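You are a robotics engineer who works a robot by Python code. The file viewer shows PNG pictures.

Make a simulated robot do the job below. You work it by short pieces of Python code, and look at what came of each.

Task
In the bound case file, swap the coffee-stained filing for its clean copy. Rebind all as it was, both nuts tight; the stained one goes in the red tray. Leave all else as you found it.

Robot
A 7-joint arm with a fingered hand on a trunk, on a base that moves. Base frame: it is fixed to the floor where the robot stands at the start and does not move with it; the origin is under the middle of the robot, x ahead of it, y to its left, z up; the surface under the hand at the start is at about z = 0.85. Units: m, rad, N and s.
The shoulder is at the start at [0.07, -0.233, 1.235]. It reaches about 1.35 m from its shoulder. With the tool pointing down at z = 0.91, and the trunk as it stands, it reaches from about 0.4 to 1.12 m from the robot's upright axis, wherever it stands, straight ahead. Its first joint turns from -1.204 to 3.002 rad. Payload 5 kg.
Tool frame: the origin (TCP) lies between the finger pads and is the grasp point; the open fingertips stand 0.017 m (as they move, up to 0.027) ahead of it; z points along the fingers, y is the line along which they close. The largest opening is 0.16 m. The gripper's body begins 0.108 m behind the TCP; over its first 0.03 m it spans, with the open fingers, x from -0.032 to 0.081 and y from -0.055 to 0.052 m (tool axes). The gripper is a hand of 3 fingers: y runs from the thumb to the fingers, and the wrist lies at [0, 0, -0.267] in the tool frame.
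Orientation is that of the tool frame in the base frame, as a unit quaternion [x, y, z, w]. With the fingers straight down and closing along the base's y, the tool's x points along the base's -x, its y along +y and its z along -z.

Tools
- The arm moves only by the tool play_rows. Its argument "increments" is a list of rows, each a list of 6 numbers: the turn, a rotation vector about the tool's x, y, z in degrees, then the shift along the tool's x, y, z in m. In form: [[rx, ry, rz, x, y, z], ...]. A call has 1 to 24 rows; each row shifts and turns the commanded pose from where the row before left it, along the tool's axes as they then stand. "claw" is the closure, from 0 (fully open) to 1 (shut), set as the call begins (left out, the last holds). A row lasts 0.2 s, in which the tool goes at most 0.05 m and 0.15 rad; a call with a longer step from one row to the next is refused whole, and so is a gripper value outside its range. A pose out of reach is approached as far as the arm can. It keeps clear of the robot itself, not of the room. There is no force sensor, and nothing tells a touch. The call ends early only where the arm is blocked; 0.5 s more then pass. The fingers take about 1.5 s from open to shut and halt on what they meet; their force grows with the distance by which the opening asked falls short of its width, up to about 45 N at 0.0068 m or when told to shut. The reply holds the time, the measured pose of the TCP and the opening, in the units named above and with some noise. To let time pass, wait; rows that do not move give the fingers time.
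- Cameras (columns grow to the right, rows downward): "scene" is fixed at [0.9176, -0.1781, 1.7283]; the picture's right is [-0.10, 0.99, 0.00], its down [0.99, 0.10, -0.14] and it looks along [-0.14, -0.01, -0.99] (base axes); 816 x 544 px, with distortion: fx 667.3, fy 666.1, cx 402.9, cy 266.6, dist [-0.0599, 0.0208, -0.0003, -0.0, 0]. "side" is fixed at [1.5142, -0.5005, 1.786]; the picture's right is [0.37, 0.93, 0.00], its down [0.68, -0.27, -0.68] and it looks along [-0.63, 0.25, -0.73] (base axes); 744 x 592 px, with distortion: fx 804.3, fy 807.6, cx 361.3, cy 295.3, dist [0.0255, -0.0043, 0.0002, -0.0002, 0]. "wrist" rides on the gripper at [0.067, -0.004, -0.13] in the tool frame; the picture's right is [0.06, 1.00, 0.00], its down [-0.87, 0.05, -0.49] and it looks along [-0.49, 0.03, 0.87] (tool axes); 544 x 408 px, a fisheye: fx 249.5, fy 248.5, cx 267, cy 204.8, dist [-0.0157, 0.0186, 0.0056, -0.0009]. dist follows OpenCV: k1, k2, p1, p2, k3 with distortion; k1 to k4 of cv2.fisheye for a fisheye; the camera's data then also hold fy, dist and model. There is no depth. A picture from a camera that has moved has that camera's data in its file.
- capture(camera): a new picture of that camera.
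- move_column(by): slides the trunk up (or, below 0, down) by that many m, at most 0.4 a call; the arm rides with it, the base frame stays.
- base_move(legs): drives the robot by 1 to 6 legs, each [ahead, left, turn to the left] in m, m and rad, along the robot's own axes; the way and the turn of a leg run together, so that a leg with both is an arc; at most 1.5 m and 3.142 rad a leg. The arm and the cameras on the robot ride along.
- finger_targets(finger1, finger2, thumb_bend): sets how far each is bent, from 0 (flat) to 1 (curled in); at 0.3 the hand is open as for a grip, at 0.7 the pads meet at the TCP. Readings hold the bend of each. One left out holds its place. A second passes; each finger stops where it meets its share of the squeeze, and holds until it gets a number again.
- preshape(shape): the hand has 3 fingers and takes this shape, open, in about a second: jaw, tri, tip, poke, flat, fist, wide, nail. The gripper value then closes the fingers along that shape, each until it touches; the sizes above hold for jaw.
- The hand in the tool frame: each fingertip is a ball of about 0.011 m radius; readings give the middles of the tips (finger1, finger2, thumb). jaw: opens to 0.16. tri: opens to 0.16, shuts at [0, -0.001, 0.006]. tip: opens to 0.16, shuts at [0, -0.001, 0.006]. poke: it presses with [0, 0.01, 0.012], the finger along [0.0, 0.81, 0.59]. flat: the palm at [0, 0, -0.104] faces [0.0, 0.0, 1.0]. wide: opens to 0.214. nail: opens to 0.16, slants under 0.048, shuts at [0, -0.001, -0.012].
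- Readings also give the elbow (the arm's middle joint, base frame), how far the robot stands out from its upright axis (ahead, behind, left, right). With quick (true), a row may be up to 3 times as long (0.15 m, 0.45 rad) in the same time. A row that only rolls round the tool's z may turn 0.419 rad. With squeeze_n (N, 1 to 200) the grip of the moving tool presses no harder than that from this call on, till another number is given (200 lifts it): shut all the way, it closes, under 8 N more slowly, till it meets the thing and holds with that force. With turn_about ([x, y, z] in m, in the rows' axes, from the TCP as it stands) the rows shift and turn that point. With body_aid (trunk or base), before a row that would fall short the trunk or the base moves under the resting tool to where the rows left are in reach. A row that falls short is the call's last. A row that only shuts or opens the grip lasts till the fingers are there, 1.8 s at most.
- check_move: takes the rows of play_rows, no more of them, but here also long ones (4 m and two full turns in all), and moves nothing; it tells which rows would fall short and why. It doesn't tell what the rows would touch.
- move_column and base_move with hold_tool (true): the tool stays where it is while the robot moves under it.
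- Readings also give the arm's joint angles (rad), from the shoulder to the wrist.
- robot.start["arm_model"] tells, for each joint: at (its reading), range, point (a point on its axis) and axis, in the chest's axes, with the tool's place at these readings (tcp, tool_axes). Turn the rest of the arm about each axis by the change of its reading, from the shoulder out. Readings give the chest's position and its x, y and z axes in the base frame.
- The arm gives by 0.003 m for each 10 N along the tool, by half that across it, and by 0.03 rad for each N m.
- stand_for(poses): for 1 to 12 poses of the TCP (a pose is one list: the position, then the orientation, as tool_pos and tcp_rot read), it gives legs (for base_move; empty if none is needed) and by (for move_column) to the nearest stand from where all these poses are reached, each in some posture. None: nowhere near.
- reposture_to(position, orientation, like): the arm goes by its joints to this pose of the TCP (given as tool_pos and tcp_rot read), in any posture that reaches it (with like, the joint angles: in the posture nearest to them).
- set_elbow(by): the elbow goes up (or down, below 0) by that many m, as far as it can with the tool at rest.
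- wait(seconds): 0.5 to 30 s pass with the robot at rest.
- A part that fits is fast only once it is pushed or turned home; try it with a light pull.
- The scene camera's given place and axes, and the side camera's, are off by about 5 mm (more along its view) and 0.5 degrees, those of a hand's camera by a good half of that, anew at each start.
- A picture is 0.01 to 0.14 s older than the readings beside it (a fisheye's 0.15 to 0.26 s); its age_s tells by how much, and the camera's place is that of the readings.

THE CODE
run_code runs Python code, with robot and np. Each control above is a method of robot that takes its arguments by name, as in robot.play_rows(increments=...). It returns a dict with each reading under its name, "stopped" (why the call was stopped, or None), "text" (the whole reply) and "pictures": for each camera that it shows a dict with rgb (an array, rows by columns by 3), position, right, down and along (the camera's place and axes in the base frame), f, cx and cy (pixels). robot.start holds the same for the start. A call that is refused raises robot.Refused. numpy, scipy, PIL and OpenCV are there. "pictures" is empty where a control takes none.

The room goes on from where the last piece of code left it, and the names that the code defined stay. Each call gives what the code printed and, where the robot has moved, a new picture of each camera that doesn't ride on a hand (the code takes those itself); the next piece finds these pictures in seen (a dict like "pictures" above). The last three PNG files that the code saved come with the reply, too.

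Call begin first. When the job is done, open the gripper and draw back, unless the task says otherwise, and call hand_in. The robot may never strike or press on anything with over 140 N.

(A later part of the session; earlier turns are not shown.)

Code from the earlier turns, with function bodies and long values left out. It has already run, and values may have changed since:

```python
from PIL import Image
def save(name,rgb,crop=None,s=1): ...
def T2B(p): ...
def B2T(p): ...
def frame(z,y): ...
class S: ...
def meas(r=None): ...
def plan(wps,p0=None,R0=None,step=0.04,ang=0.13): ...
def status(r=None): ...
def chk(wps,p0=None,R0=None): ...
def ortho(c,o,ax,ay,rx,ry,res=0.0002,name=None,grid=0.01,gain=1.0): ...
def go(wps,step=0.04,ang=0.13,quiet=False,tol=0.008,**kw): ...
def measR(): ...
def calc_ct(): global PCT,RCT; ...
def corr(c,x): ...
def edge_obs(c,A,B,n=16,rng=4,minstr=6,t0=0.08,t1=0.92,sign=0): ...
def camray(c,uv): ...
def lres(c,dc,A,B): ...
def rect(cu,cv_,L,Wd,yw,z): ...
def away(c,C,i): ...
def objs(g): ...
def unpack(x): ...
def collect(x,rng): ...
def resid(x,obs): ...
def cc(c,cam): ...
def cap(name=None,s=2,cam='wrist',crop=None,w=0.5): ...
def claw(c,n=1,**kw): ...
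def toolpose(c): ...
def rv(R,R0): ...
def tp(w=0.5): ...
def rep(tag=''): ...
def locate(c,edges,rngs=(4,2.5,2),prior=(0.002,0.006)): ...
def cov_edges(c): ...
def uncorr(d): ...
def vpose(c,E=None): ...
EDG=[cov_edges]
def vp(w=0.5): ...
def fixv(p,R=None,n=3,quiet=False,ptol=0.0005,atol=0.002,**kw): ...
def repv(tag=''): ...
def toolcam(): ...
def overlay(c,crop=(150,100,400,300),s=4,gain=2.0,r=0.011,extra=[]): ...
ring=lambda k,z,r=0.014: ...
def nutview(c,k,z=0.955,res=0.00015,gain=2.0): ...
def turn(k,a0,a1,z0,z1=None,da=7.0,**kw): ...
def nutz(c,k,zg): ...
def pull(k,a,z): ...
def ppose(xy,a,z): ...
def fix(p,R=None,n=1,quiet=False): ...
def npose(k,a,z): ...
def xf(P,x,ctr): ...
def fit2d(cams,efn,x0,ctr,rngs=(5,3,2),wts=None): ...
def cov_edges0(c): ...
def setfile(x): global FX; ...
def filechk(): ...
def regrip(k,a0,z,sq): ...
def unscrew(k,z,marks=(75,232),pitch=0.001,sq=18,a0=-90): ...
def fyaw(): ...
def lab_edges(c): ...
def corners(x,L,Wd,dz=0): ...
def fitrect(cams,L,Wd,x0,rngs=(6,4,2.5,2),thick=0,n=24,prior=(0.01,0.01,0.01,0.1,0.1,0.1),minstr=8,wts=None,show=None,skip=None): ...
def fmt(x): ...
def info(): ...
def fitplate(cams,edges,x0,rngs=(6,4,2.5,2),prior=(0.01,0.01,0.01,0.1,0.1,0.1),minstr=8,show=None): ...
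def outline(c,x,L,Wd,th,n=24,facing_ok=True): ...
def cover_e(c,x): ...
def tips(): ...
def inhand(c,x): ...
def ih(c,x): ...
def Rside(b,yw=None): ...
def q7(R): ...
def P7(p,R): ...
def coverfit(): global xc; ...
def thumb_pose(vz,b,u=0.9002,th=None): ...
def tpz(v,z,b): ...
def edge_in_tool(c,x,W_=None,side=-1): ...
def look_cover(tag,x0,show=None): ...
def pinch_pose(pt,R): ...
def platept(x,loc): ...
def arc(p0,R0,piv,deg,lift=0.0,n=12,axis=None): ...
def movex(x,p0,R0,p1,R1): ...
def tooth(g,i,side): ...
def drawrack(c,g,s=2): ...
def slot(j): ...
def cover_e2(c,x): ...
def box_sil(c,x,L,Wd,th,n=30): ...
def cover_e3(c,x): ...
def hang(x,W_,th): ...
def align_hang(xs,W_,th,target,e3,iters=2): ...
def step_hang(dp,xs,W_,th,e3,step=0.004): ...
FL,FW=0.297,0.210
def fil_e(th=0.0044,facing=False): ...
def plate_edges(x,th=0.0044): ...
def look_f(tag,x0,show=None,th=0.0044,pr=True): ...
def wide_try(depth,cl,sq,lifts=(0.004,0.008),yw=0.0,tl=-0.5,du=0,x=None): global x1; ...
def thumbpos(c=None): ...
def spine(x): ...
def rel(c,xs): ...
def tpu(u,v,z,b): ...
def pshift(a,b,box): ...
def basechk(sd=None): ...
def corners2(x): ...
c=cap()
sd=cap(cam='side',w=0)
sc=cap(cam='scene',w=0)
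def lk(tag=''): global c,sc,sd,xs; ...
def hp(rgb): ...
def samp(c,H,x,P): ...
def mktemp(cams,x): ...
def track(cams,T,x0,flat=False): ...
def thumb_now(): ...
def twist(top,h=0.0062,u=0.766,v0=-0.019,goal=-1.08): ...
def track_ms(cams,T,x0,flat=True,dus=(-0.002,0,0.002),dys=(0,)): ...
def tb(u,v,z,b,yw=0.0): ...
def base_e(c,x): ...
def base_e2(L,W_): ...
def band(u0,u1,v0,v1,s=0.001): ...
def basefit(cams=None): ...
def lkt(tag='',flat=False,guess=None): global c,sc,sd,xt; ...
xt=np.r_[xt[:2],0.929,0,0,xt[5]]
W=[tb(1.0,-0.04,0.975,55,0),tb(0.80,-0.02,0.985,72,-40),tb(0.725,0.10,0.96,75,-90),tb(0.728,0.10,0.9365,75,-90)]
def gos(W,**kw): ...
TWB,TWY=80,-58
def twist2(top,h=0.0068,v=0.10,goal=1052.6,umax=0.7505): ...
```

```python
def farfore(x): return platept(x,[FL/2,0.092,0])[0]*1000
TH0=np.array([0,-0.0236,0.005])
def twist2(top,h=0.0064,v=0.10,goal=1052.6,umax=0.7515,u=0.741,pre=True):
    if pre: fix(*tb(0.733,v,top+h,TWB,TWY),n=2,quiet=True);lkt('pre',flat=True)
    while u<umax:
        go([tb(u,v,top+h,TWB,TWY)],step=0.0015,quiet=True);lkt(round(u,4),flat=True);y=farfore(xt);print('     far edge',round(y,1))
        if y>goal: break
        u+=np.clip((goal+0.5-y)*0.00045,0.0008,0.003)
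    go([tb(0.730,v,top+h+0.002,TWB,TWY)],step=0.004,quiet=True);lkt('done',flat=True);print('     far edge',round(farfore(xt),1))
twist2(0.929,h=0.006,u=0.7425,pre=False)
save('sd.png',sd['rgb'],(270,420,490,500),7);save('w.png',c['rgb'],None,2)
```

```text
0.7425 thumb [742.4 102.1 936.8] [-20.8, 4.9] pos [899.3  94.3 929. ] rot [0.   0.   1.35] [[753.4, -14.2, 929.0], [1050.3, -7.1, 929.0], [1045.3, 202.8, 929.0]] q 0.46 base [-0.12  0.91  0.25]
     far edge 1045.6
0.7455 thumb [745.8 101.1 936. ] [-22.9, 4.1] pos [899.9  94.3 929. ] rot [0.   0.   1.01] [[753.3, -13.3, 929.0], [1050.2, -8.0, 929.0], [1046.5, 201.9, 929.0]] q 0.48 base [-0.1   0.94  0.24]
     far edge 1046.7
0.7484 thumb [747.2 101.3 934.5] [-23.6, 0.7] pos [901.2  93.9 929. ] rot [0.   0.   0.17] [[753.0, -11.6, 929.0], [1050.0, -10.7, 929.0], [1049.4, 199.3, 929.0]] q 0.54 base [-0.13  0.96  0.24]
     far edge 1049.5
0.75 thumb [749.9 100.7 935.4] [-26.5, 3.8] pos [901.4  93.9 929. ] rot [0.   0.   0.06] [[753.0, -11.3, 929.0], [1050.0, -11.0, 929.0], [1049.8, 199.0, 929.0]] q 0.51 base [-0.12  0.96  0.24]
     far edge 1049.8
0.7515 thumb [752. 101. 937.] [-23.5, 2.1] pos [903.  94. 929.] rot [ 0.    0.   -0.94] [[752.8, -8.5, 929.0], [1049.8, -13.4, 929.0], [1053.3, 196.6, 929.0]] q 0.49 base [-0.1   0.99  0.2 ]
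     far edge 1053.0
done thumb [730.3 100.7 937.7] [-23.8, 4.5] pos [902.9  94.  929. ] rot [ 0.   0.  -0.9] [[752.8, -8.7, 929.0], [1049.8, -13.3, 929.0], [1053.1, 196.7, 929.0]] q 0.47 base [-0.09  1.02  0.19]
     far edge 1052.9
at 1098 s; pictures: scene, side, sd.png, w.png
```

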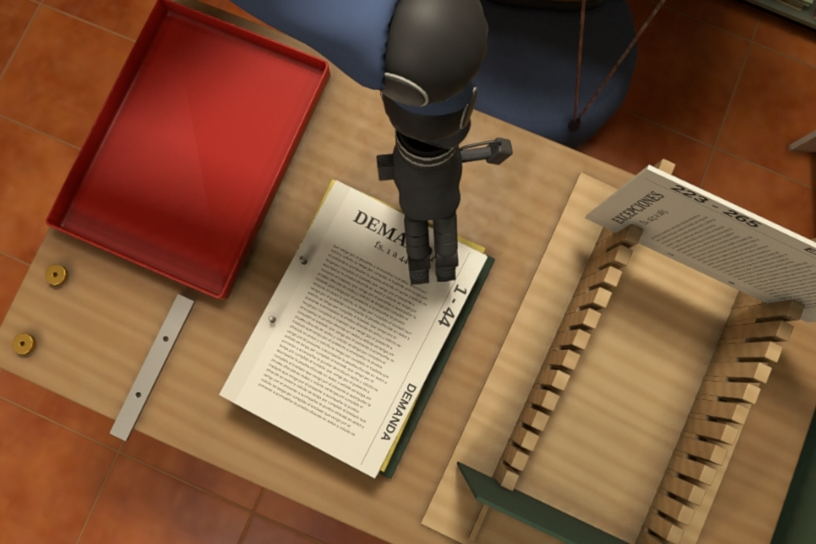

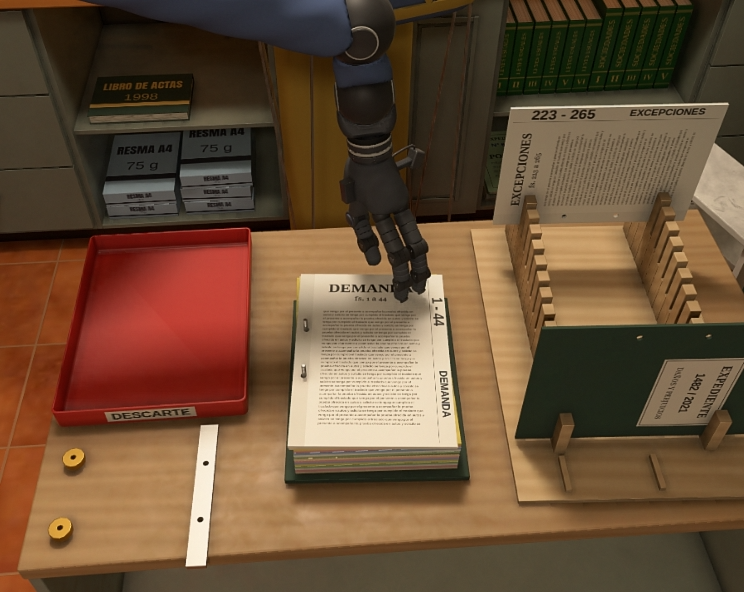

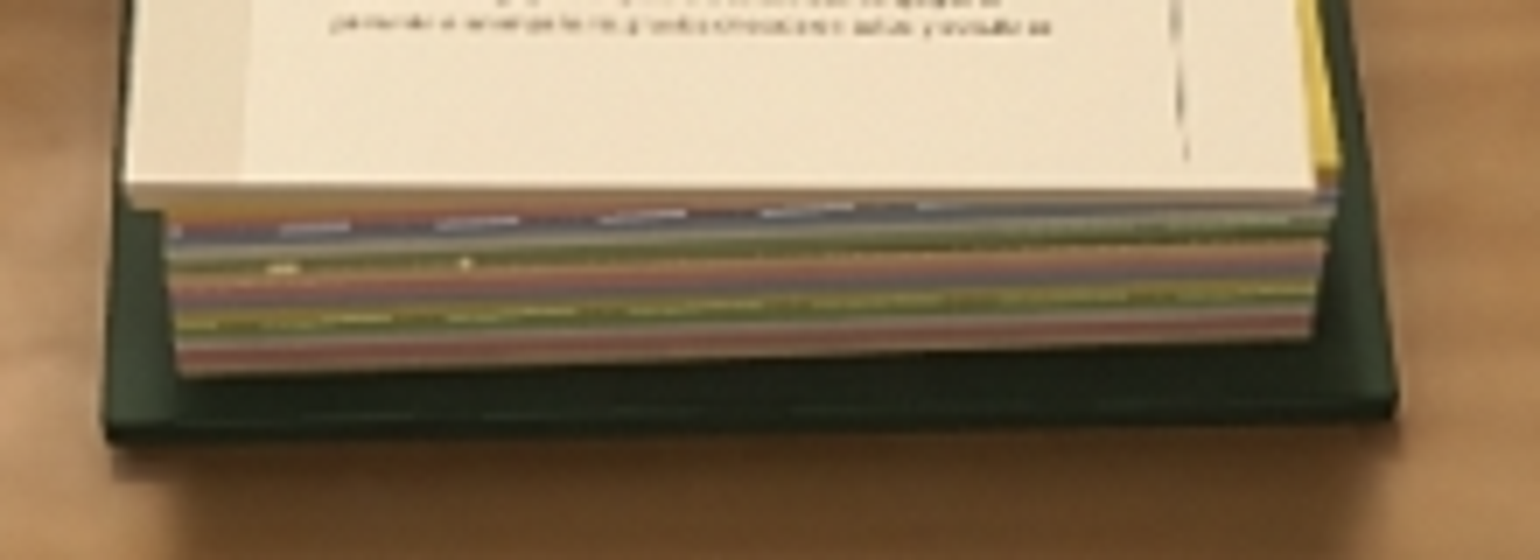

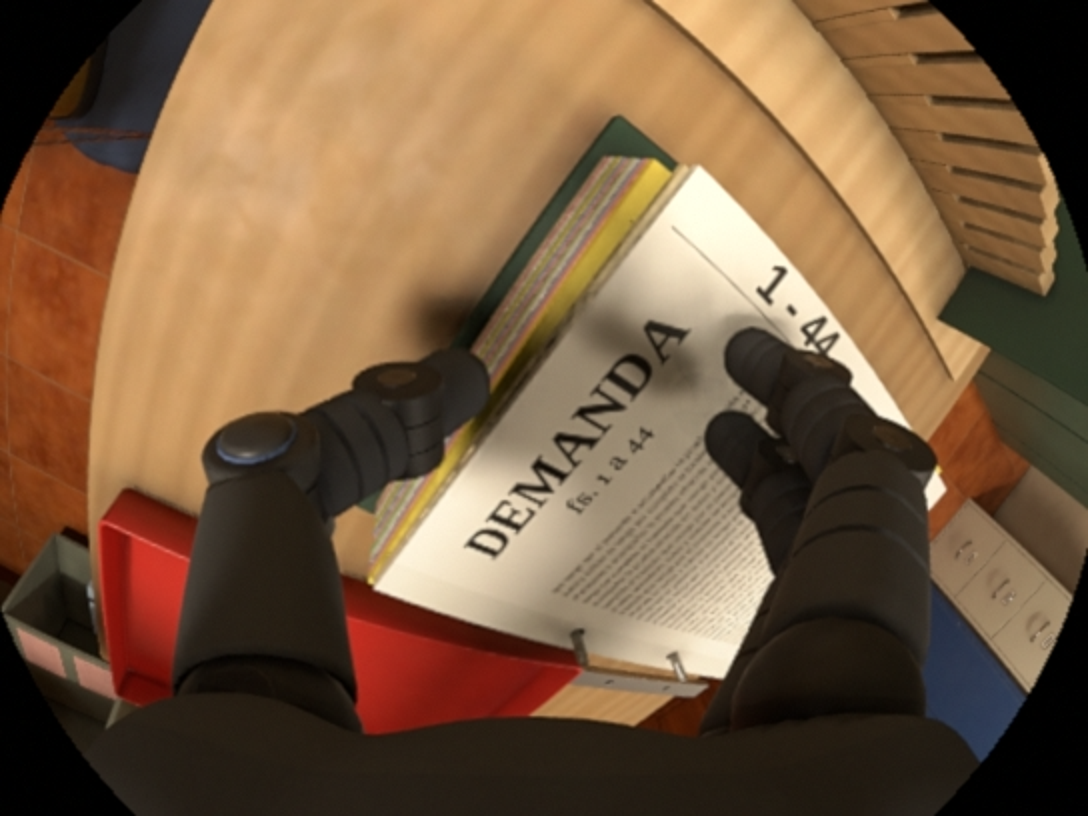

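```python
gos([tb(0.728,0.10,0.97,TWB,TWY),tb(0.86,0.06,0.99,62,-20),tb(1.04,0.10,0.975,40,20),tb(1.078,0.17,0.95,35,30),tb(1.076,0.187,0.907,35,30)],step=0.03,quiet=True)
fix(*tb(1.066,0.187,0.907,35,30),n=2,quiet=True);lkt('pre',flat=True)
for u in (1.058,1.055):
    go([tb(u,0.187,0.907,35,30)],step=0.003,quiet=True);lkt(u,flat=True)
for z in (0.911,0.915):
    go([tb(1.0545,0.187,z,35,30)],step=0.002,quiet=True);lkt(z)
save('w.png',c['rgb'],(120,80,370,260),4)
```

```text
pre thumb [1065.5  187.3  907.9] [-23.8, 4.5] pos [902.9  94.  929. ] rot [ 0.    0.   -0.89] [[752.8, -8.7, 929.0], [1049.8, -13.3, 929.0], [1053.0, 196.7, 929.0]] q 0.4 base [-0.47  0.97  0.14]
1.058 thumb [1057.9  187.1  909.6] [-23.8, 4.5] pos [902.9  94.  929. ] rot [ 0.    0.   -0.88] [[752.8, -8.7, 929.0], [1049.8, -13.3, 929.0], [1053.0, 196.7, 929.0]] q 0.41 base [-0.19  0.96  0.14]
1.055 thumb [1054.8  188.6  909.2] [-23.8, 4.5] pos [902.1  94.  929. ] rot [ 0.   0.  -0.7] [[752.4, -9.2, 929.0], [1049.3, -12.8, 929.0], [1051.9, 197.2, 929.0]] q 0.41 base [-0.1   0.93  0.15]
0.911 thumb [1054.2  189.   912.2] [-23.6, 2.6] pos [901.4  93.8 929. ] rot [ 0.01 -0.03 -0.55] [[751.9, -9.8, 928.9], [1048.9, -12.6, 929.1], [1050.9, 197.4, 929.1]] q 0.42 base [-0.04  0.88  0.18]
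0.915 thumb [1055.  188.  917.] [-24.0, 6.0] pos [896.7  94.  929. ] rot [-0.01 -0.08  1.94] [[751.8, -16.0, 928.8], [1048.6, -5.9, 929.3], [1041.5, 204.0, 929.2]] q 0.4 base [0.05 0.81 0.27]
at 1111 s; pictures: scene, side, w.png
```

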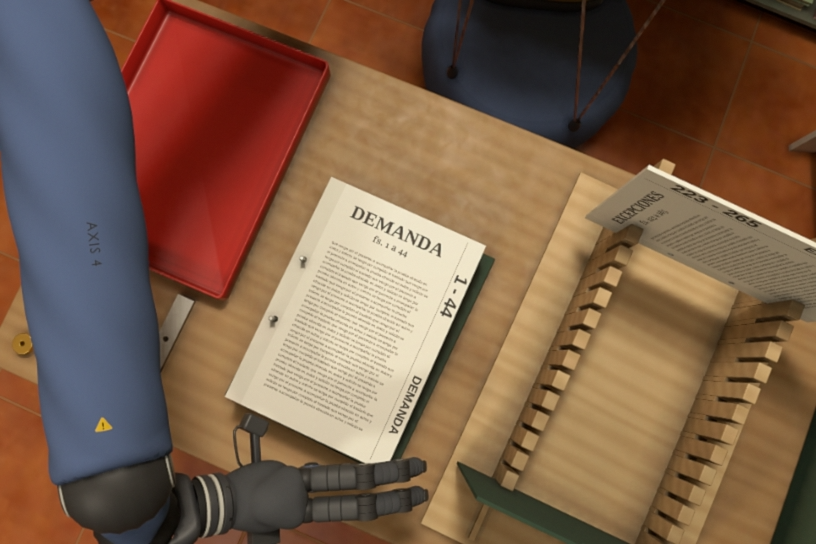

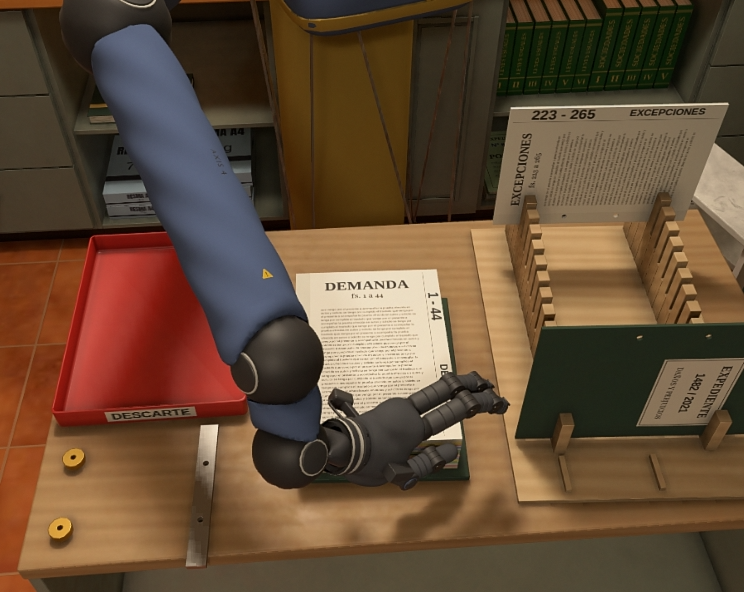

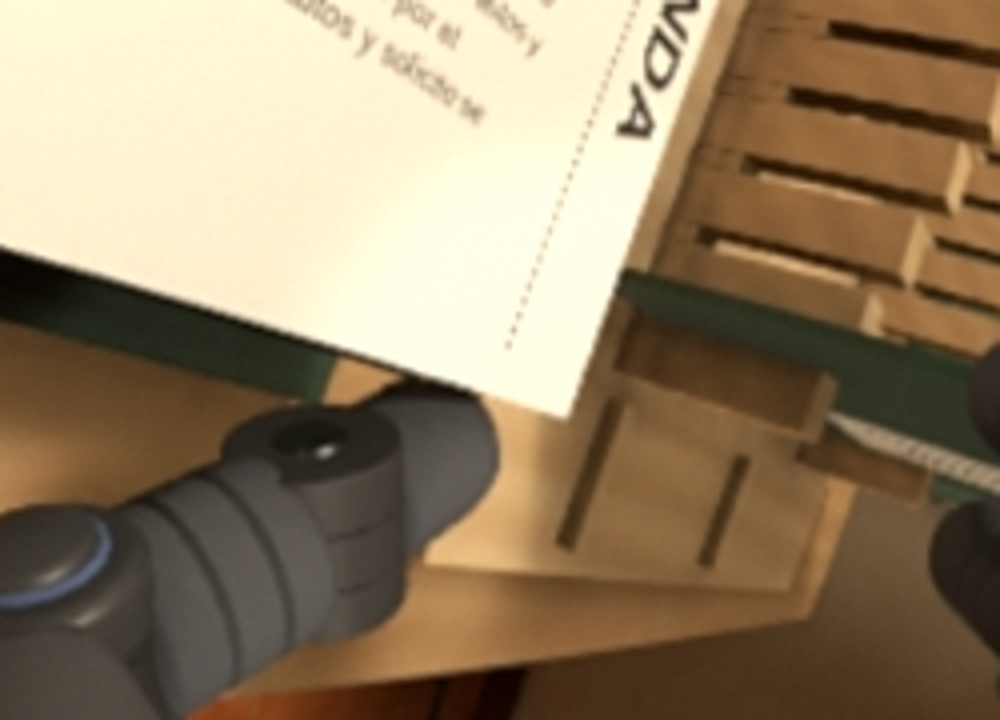

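```python
gos([tb(1.08,0.187,0.917,35,30),tb(1.08,0.15,1.0,35,20)],step=0.03,quiet=True)
print(B2T(np.array(seen['scene']['position'])))
Rprof=frame((0,1,0),(-1,0,0))
gos([(np.array([0.95,0.08,1.15]),Rside(15,0)),(np.array([0.885,0.13,1.44]),Rprof)],step=0.04)
ims=[];PROF={}
for bend in (0.64,0.75,0.87,1.0):
    S.last=robot.finger_targets(finger1=0.25,finger2=0.25,thumb_bend=bend);S.last=robot.wait(seconds=1.0)
    sc=cap(cam='scene',w=0);p,R=meas();t=np.array(S.last['fingertips'][2]);PROF[bend]=(sc,p,R,t);print(S.last['bend'],tips())
    ims.append(ortho(sc,B2T(p),B2T(R[:,2]),B2T(R[:,1]),(t[2]-0.045,t[2]+0.025),(t[1]-0.04,t[1]+0.025),0.0001,grid=0.005,gain=1.6))
h=min(i.shape[0] for i in ims);w=min(i.shape[1] for i in ims);ims=[i[:h,:w] for i in ims]
Image.fromarray(np.vstack([np.hstack(ims[:2]),np.hstack(ims[2:])])).save('prof.png')
```

```text
[0.9206 0.1619 1.7283]
t 1117.0 T [0.8831 0.1309 1.4422] err mm [-1.9  0.9  2.2] deg [-0.36  0.05 -0.14] gap 0.0811 q [1.522, 1.311, -1.286, 1.899, -0.194, 0.627, 0.068] stop None
[0.25, 0.25, 0.65] [[14.9, 97.2, 4.0], [-15.8, 96.4, 4.1], [0.5, -22.8, 5.5]]
[0.25, 0.25, 0.75] [[14.9, 97.2, 4.0], [-15.8, 96.4, 4.1], [-0.1, -1.2, -1.3]]
[0.25, 0.25, 0.87] [[14.9, 97.2, 4.0], [-15.8, 96.4, 4.1], [0.5, 19.2, -17.9]]
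[0.25, 0.25, 0.99] [[14.9, 97.2, 4.0], [-15.8, 96.4, 4.1], [-0.4, 33.5, -42.2]]
at 1125 s; pictures: scene, side, prof.png
```

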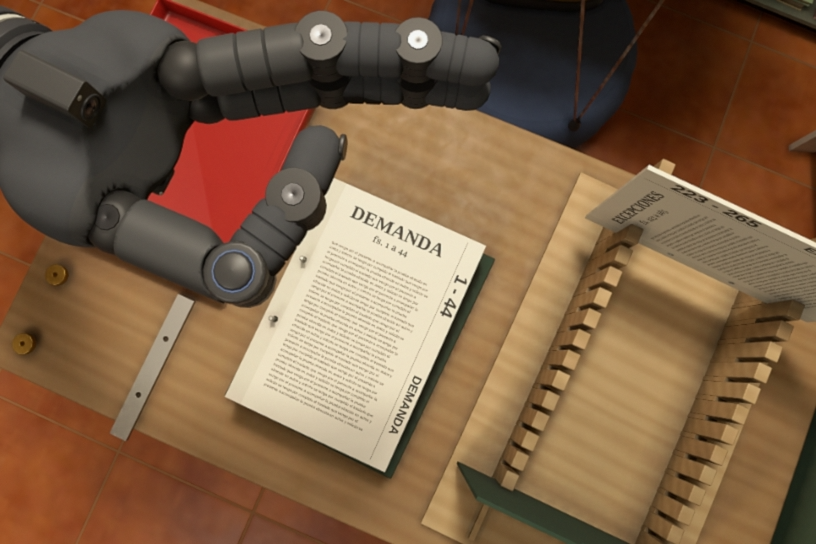

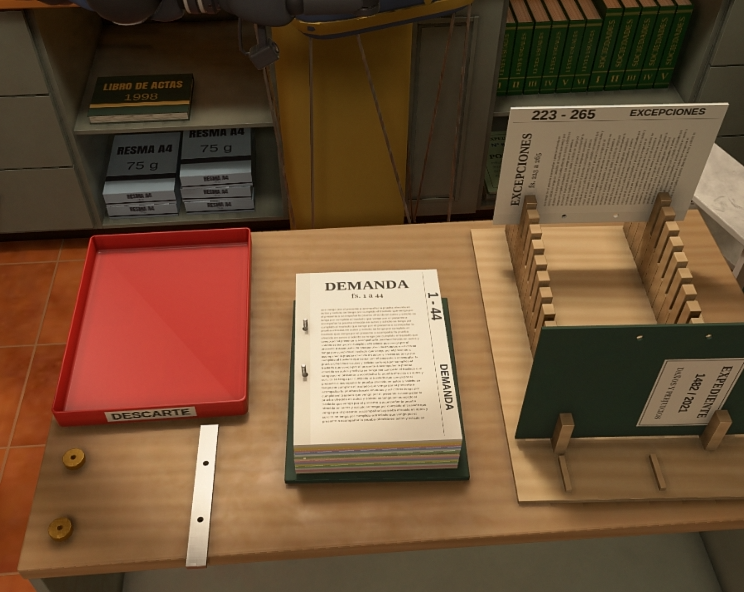

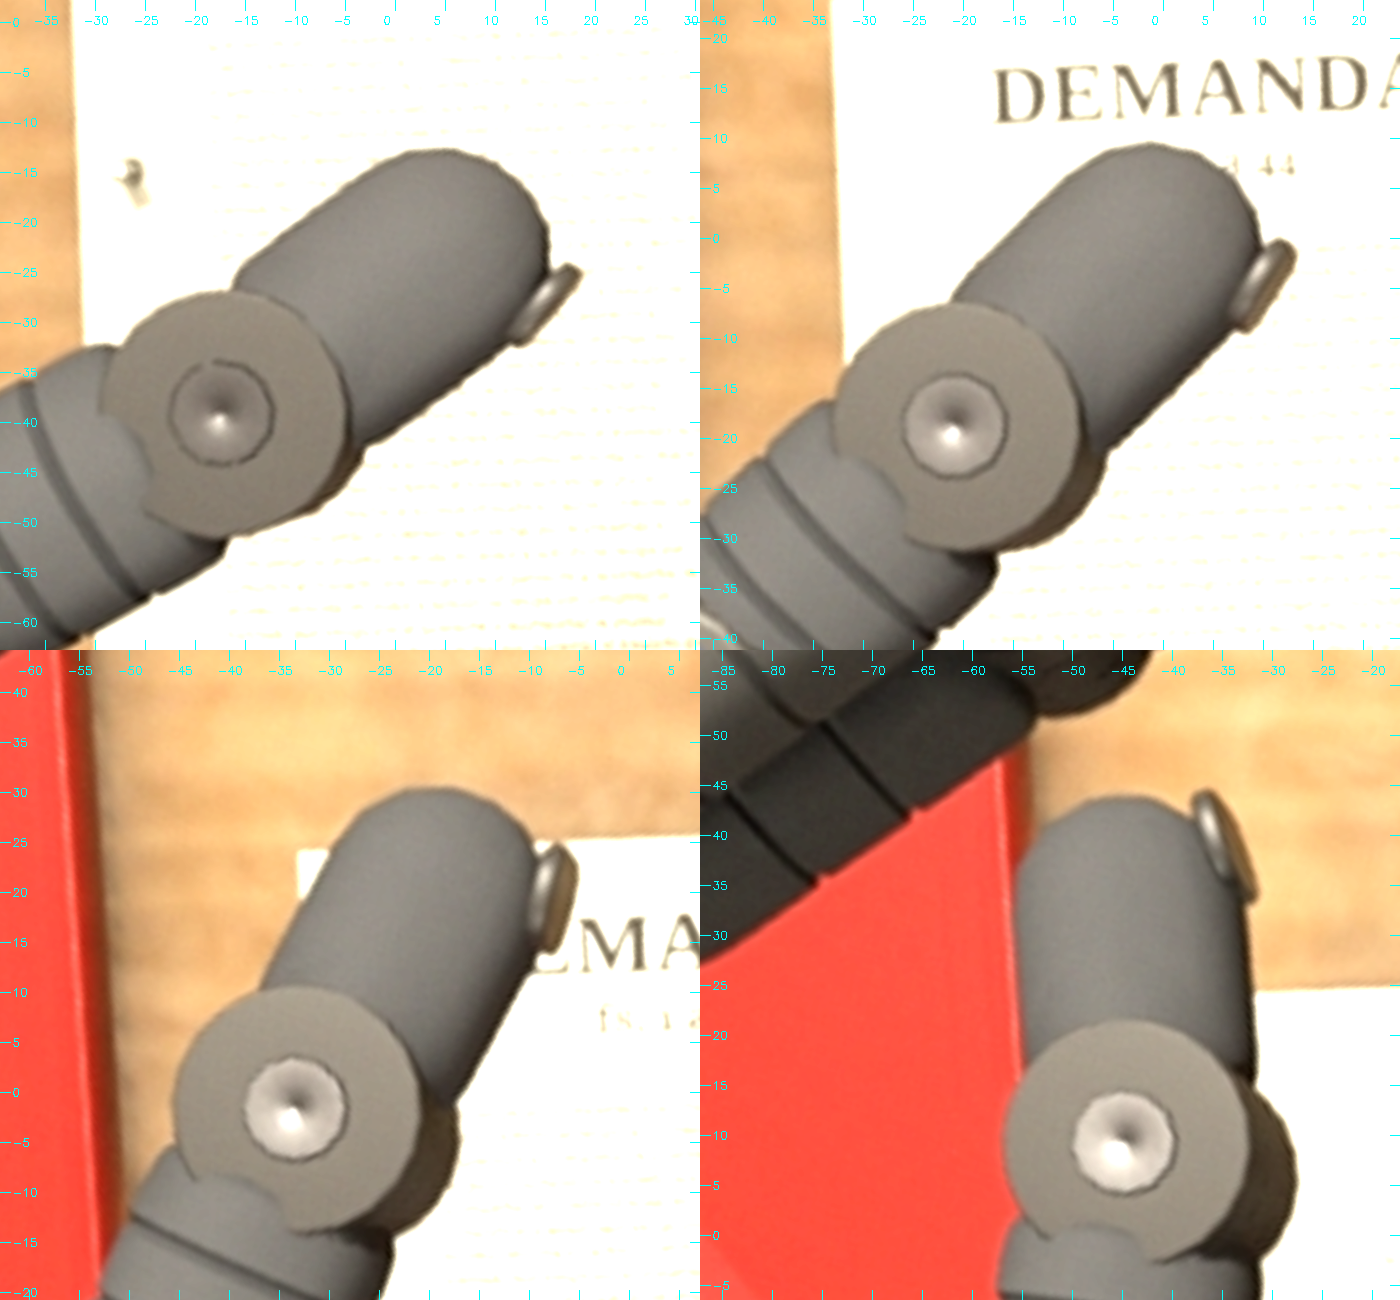

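```python
S.last=robot.finger_targets(finger1=0.4,finger2=0.4,thumb_bend=0.64);S.last=robot.wait(seconds=1.0);print(tips())
gos([(np.array([0.85,0.08,1.20]),Rside(30,0)),tb(0.73,0.12,1.02,70,0),tb(0.728,0.12,0.96,70,0),tb(0.728,0.12,0.9405,70,0)],step=0.04)
xt=np.r_[xt[:2],0.929,0,0,xt[5]]
def twist3(top,h=0.0115,v=0.12,goal=1052.6,umax=0.752,u=0.742):
    fix(*tb(0.733,v,top+h,70,0),n=2,quiet=True);lkt('pre',flat=True)
    while u<umax:
        go([tb(u,v,top+h,70,0)],step=0.0015,quiet=True);lkt(round(u,4),flat=True);y=farfore(xt);print('     far edge',round(y,1))
        if y>goal: break
        u+=np.clip((goal+0.5-y)*0.0005,0.0008,0.003)
    save('w.png',c['rgb'],(120,80,370,260),4)
    go([tb(0.730,v,top+h+0.001,70,0)],step=0.004,quiet=True);lkt('done',flat=True);print('     far edge',round(farfore(xt),1))
twist3(0.929)
save('sd.png',sd['rgb'],(270,420,490,500),7);save('w2.png',c['rgb'],(120,80,370,260),4)
```

```text
[[15.1, 70.6, 6.2], [-14.7, 70.2, 4.9], [0.3, -24.2, 5.2]]
t 1132.0 T [0.7263 0.1419 0.9537] err mm [-1.7  1.5  0.4] deg [-0.21 -0.01  0.25] gap 0.0809 q [1.459, 1.014, -1.56, 2.159, -1.189, -0.075, 1.477] stop None
pre thumb [733.9 120.1 941. ] [-24.2, 5.2] pos [896.7  94.  929. ] rot [0.   0.   1.93] [[751.8, -16.0, 929.0], [1048.6, -6.0, 929.0], [1041.6, 203.9, 929.0]] q 0.45 base [-0.1   1.    0.22]
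0.742 thumb [742.7 119.6 941.1] [-22.5, 4.7] pos [898.6  94.1 929. ] rot [0.   0.   1.83] [[753.5, -15.6, 929.0], [1050.4, -6.1, 929.0], [1043.7, 203.8, 929.0]] q 0.45 base [-0.08  1.03  0.2 ]
     far edge 1044.1
0.745 thumb [747.  119.7 941.5] [-23.5, 3.9] pos [900.7  93.6 929. ] rot [0.  0.  0.5] [[753.1, -12.7, 929.0], [1050.1, -10.1, 929.0], [1048.3, 199.9, 929.0]] q 0.49 base [-0.08  1.    0.22]
     far edge 1048.4
0.7473 thumb [748.9 119.7 941.7] [-24.7, 4.4] pos [900.7  93.6 929. ] rot [0.   0.   0.48] [[753.1, -12.6, 929.0], [1050.1, -10.1, 929.0], [1048.3, 199.9, 929.0]] q 0.5 base [-0.08  0.99  0.22]
     far edge 1048.5
0.7497 thumb [751.1 119.2 942. ] [-22.1, 5.9] pos [900.7  93.8 929. ] rot [0.   0.   0.44] [[753.0, -12.3, 929.0], [1050.0, -10.1, 929.0], [1048.4, 199.9, 929.0]] q 0.5 base [-0.08  1.04  0.2 ]
     far edge 1048.5
0.752 thumb [753.3 120.  941.7] [-19.2, 5.0] pos [900.7  93.7 929. ] rot [0.   0.   0.46] [[753.1, -12.5, 929.0], [1050.1, -10.1, 929.0], [1048.4, 199.9, 929.0]] q 0.49 base [-0.07  1.03  0.21]
     far edge 1048.5
done thumb [731.6 120.7 942.3] [-24.2, 5.0] pos [900.7  93.7 929. ] rot [0.   0.   0.47] [[753.1, -12.5, 929.0], [1050.1, -10.1, 929.0], [1048.3, 199.9, 929.0]] q 0.48 base [-0.09  1.    0.22]
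     far edge 1048.4
at 1145 s; pictures: scene, side, w.png, sd.png, w2.png
```

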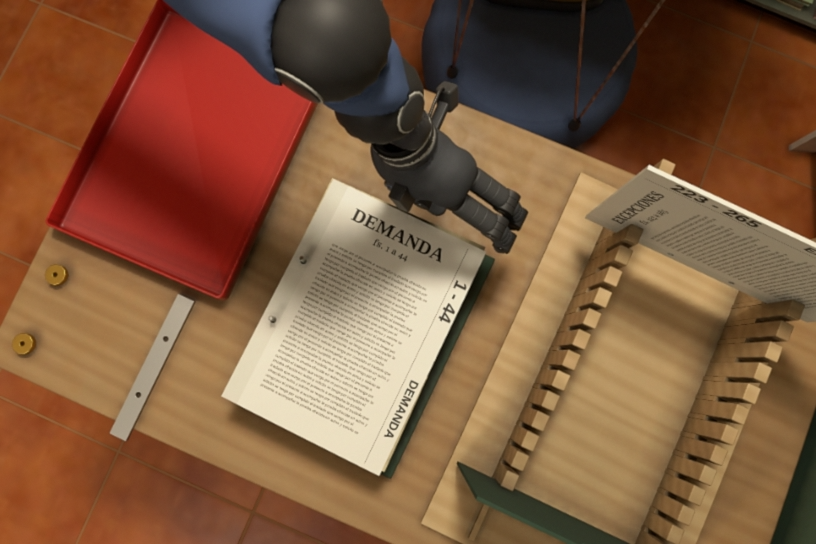

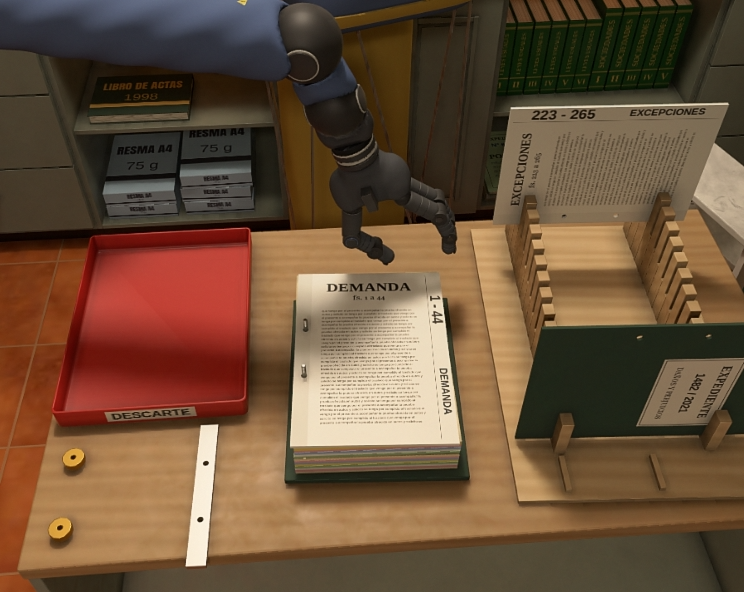

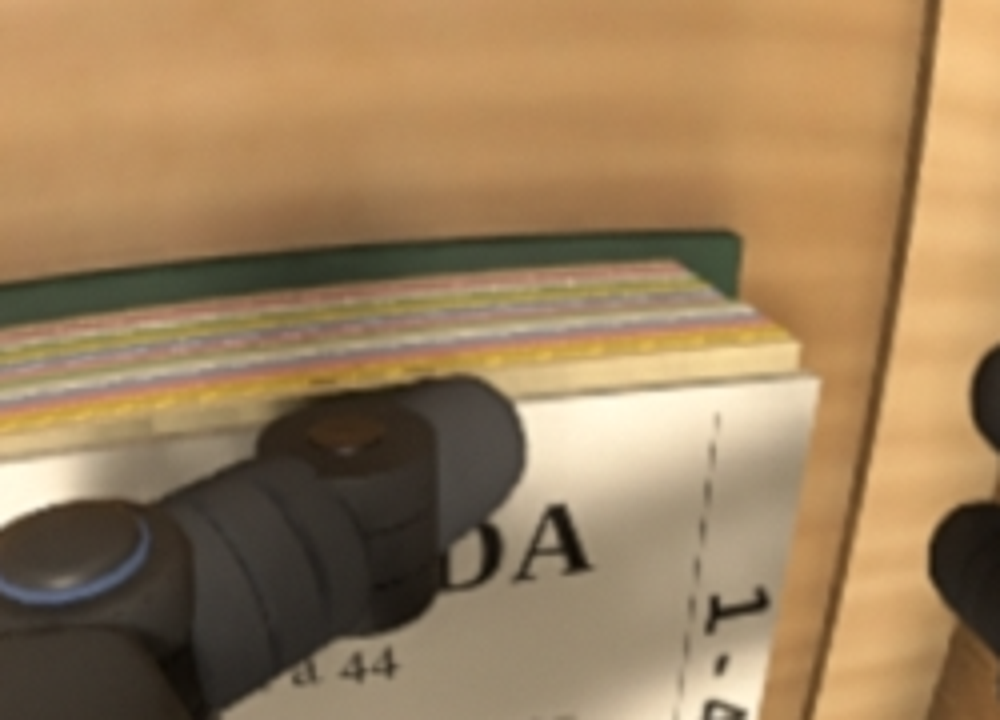

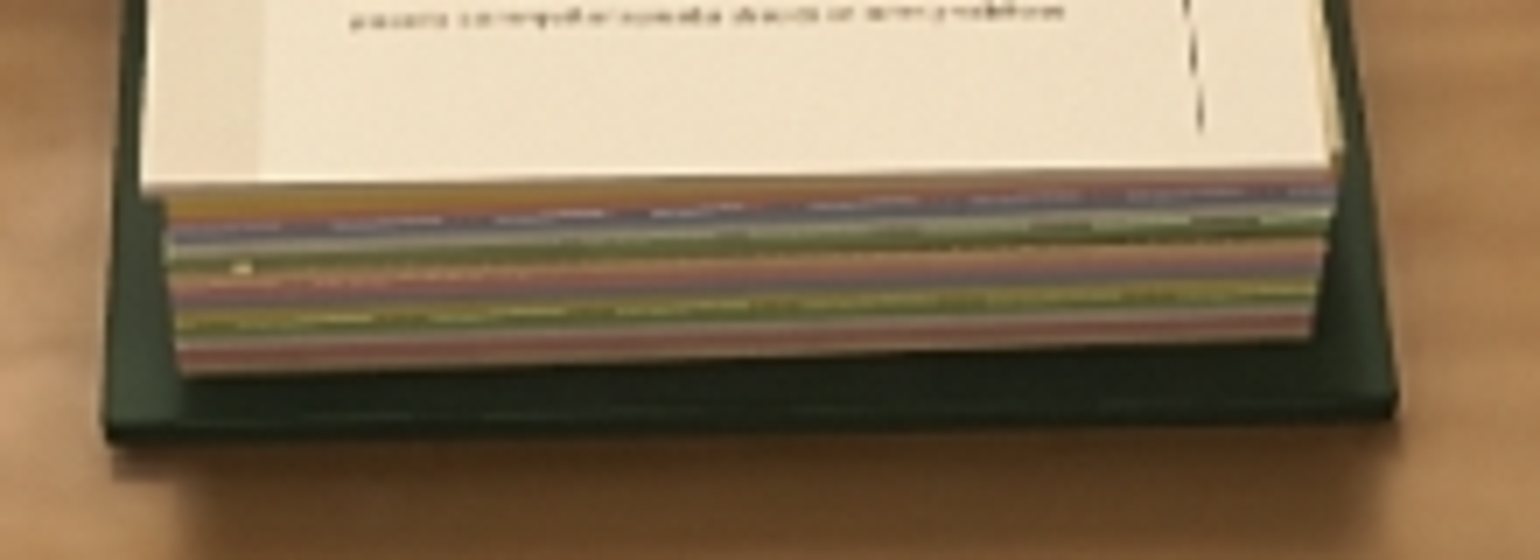

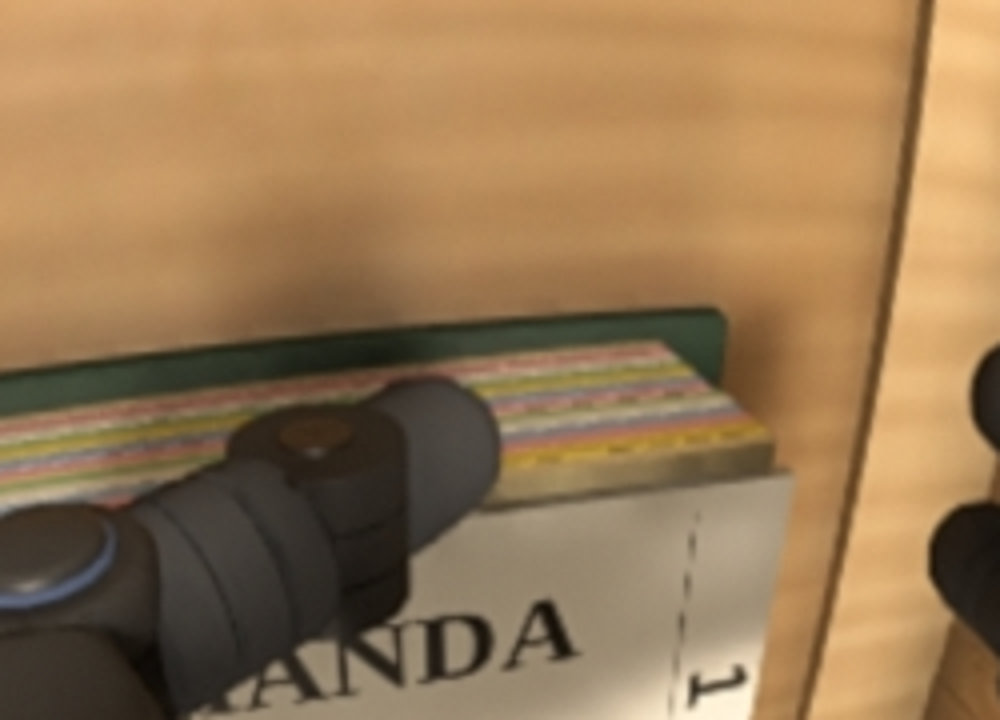

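```python
go([tb(0.733,0.125,0.939,70,0)],quiet=True)
def twist3(top,h=0.010,v=0.125,goal=1052.5,umax=0.7535,u=0.742):
    fix(*tb(0.735,v,top+h,70,0),n=2,quiet=True);lkt('pre',flat=True)
    while u<umax:
        go([tb(u,v,top+h,70,0)],step=0.0015,quiet=True);lkt(round(u,4),flat=True);y=farfore(xt);print('     far edge',round(y,1))
        if y>goal: break
        u+=np.clip((goal+0.5-y)*0.0005,0.0008,0.003)
    go([tb(0.732,v,top+h+0.001,70,0)],step=0.004,quiet=True);lkt('done',flat=True);print('     far edge',round(farfore(xt),1))
twist3(0.929,u=0.746)
save('sd.png',sd['rgb'],(270,420,490,500),7);save('w2.png',c['rgb'],(120,80,370,260),4)
```

```text
pre thumb [734.  123.8 937.7] [-24.2, 5.0] pos [900.7  93.7 929. ] rot [0.   0.   0.47] [[753.1, -12.5, 929.0], [1050.1, -10.1, 929.0], [1048.3, 199.9, 929.0]] q 0.48 base [-0.09  1.01  0.21]
0.746 thumb [745.9 122.9 940. ] [-24.2, 5.0] pos [900.7  93.7 929. ] rot [0.   0.   0.47] [[753.1, -12.5, 929.0], [1050.1, -10.1, 929.0], [1048.3, 199.9, 929.0]] q 0.5 base [-0.1   0.99  0.23]
     far edge 1048.4
0.7483 thumb [747.7 122.9 938.6] [-22.5, 5.5] pos [902.1  93.6 929. ] rot [ 0.    0.   -0.36] [[752.9, -10.4, 929.0], [1049.9, -12.3, 929.0], [1051.2, 197.7, 929.0]] q 0.46 base [-0.08  1.    0.21]
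     far edge 1051.1
0.7492 thumb [747.7 122.9 939. ] [-23.6, 4.2] pos [902.9  94.  929. ] rot [ 0.    0.   -0.89] [[752.8, -8.7, 929.0], [1049.8, -13.3, 929.0], [1053.1, 196.7, 929.0]] q 0.47 base [-0.07  1.07  0.17]
     far edge 1052.8
done thumb [730.5 122.3 940. ] [-23.7, 5.2] pos [902.9  94.  929. ] rot [ 0.    0.   -0.88] [[752.8, -8.7, 929.0], [1049.8, -13.3, 929.0], [1053.0, 196.7, 929.0]] q 0.44 base [-0.07  1.07  0.17]
     far edge 1052.8
at 1154 s; pictures: scene, side, sd.png, w2.png
```

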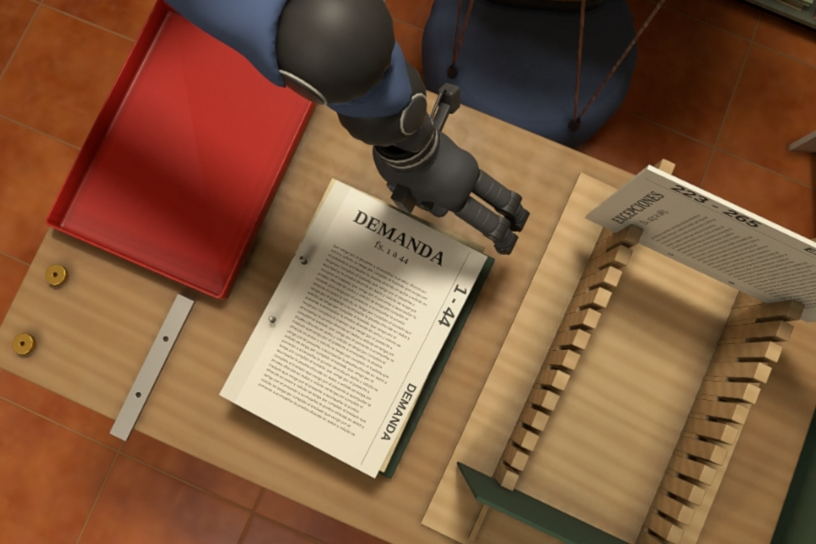

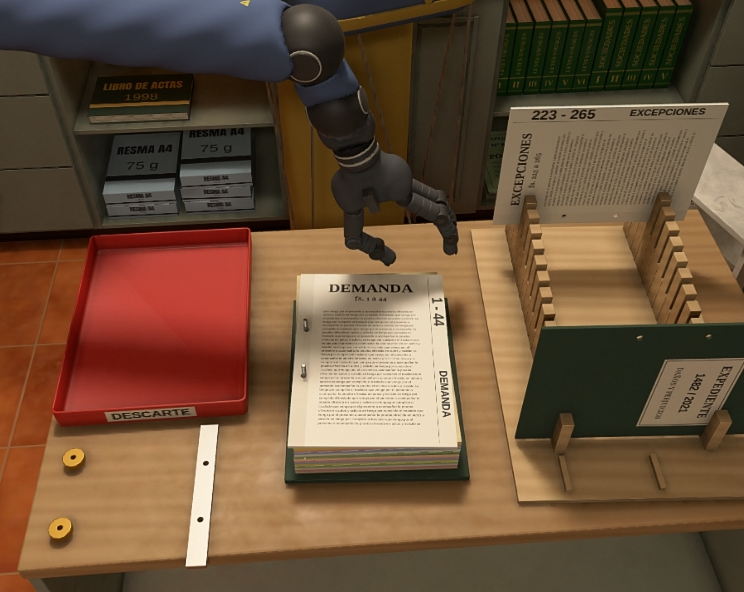

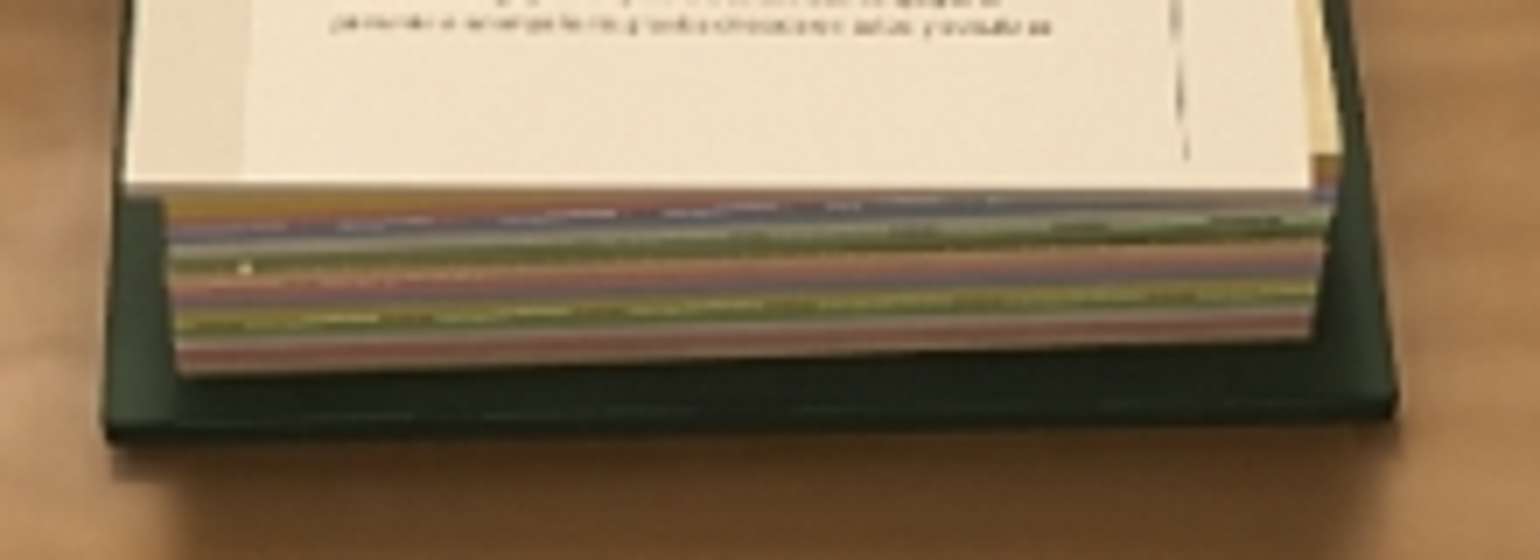

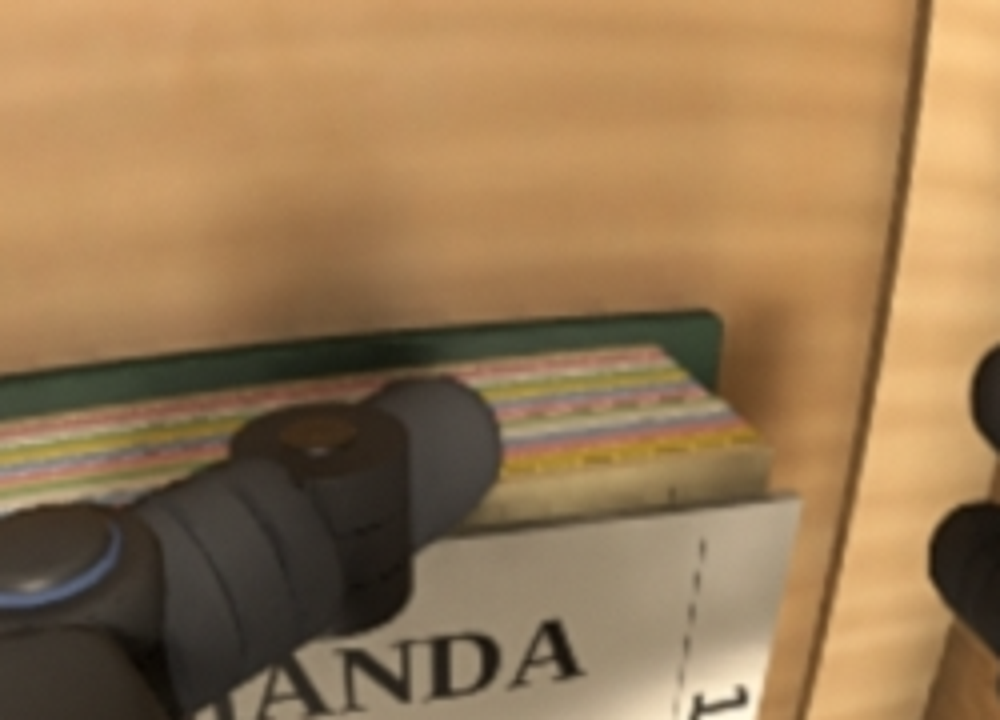

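```python
PB,PY=30,20
gos([tb(0.73,0.12,0.975,70,0),tb(0.86,0.08,0.99,55,5),tb(1.04,0.10,0.975,35,15),tb(1.078,0.17,0.95,PB,PY),tb(1.076,0.186,0.911,PB,PY)],step=0.03,quiet=True)
def thv():
    "thumb ball centre by wrist vision"
    EDG[0]=plate_edges(xt);p,R,c_=vp();return np.round((p+B2T(R@TH0))*1000,1)
fix(*tb(1.066,0.186,0.911,PB,PY),n=2,quiet=True);lkt('pre',flat=True);print('vision',thv())
for u in (1.058,1.055):
    go([tb(u,0.186,0.911,PB,PY)],step=0.003,quiet=True);lkt(u,flat=True);print('vision',thv())
Image.fromarray(overlay(c,(120,80,370,260),4,1.3,extra=[platept(xt,[FL/2,t,0]) for t in np.linspace(-0.1,0.105,60)])).save('w.png')
```

```text
pre thumb [1065.8  186.8  910.5] [-23.7, 5.2] pos [902.9  94.  929. ] rot [ 0.    0.   -0.88] [[752.8, -8.7, 929.0], [1049.8, -13.3, 929.0], [1053.0, 196.7, 929.0]] q 0.4 base [0.33 1.   0.12]
vision [1066.1  187.6  912.2]
1.058 thumb [1059.2  186.3  911.9] [-23.7, 5.2] pos [902.9  94.  929. ] rot [ 0.    0.   -0.88] [[752.8, -8.7, 929.0], [1049.8, -13.2, 929.0], [1053.0, 196.7, 929.0]] q 0.41 base [0.07 0.99 0.17]
vision [1058.3  187.3  913. ]
1.055 thumb [1055.1  187.1  911.6] [-23.7, 5.2] pos [902.9  94.  929. ] rot [ 0.    0.   -0.87] [[752.8, -8.7, 929.0], [1049.7, -13.2, 929.0], [1053.0, 196.7, 929.0]] q 0.41 base [0.01 0.99 0.17]
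vision [1055.4  187.6  912.6]
at 1165 s; pictures: scene, side, w.png
```

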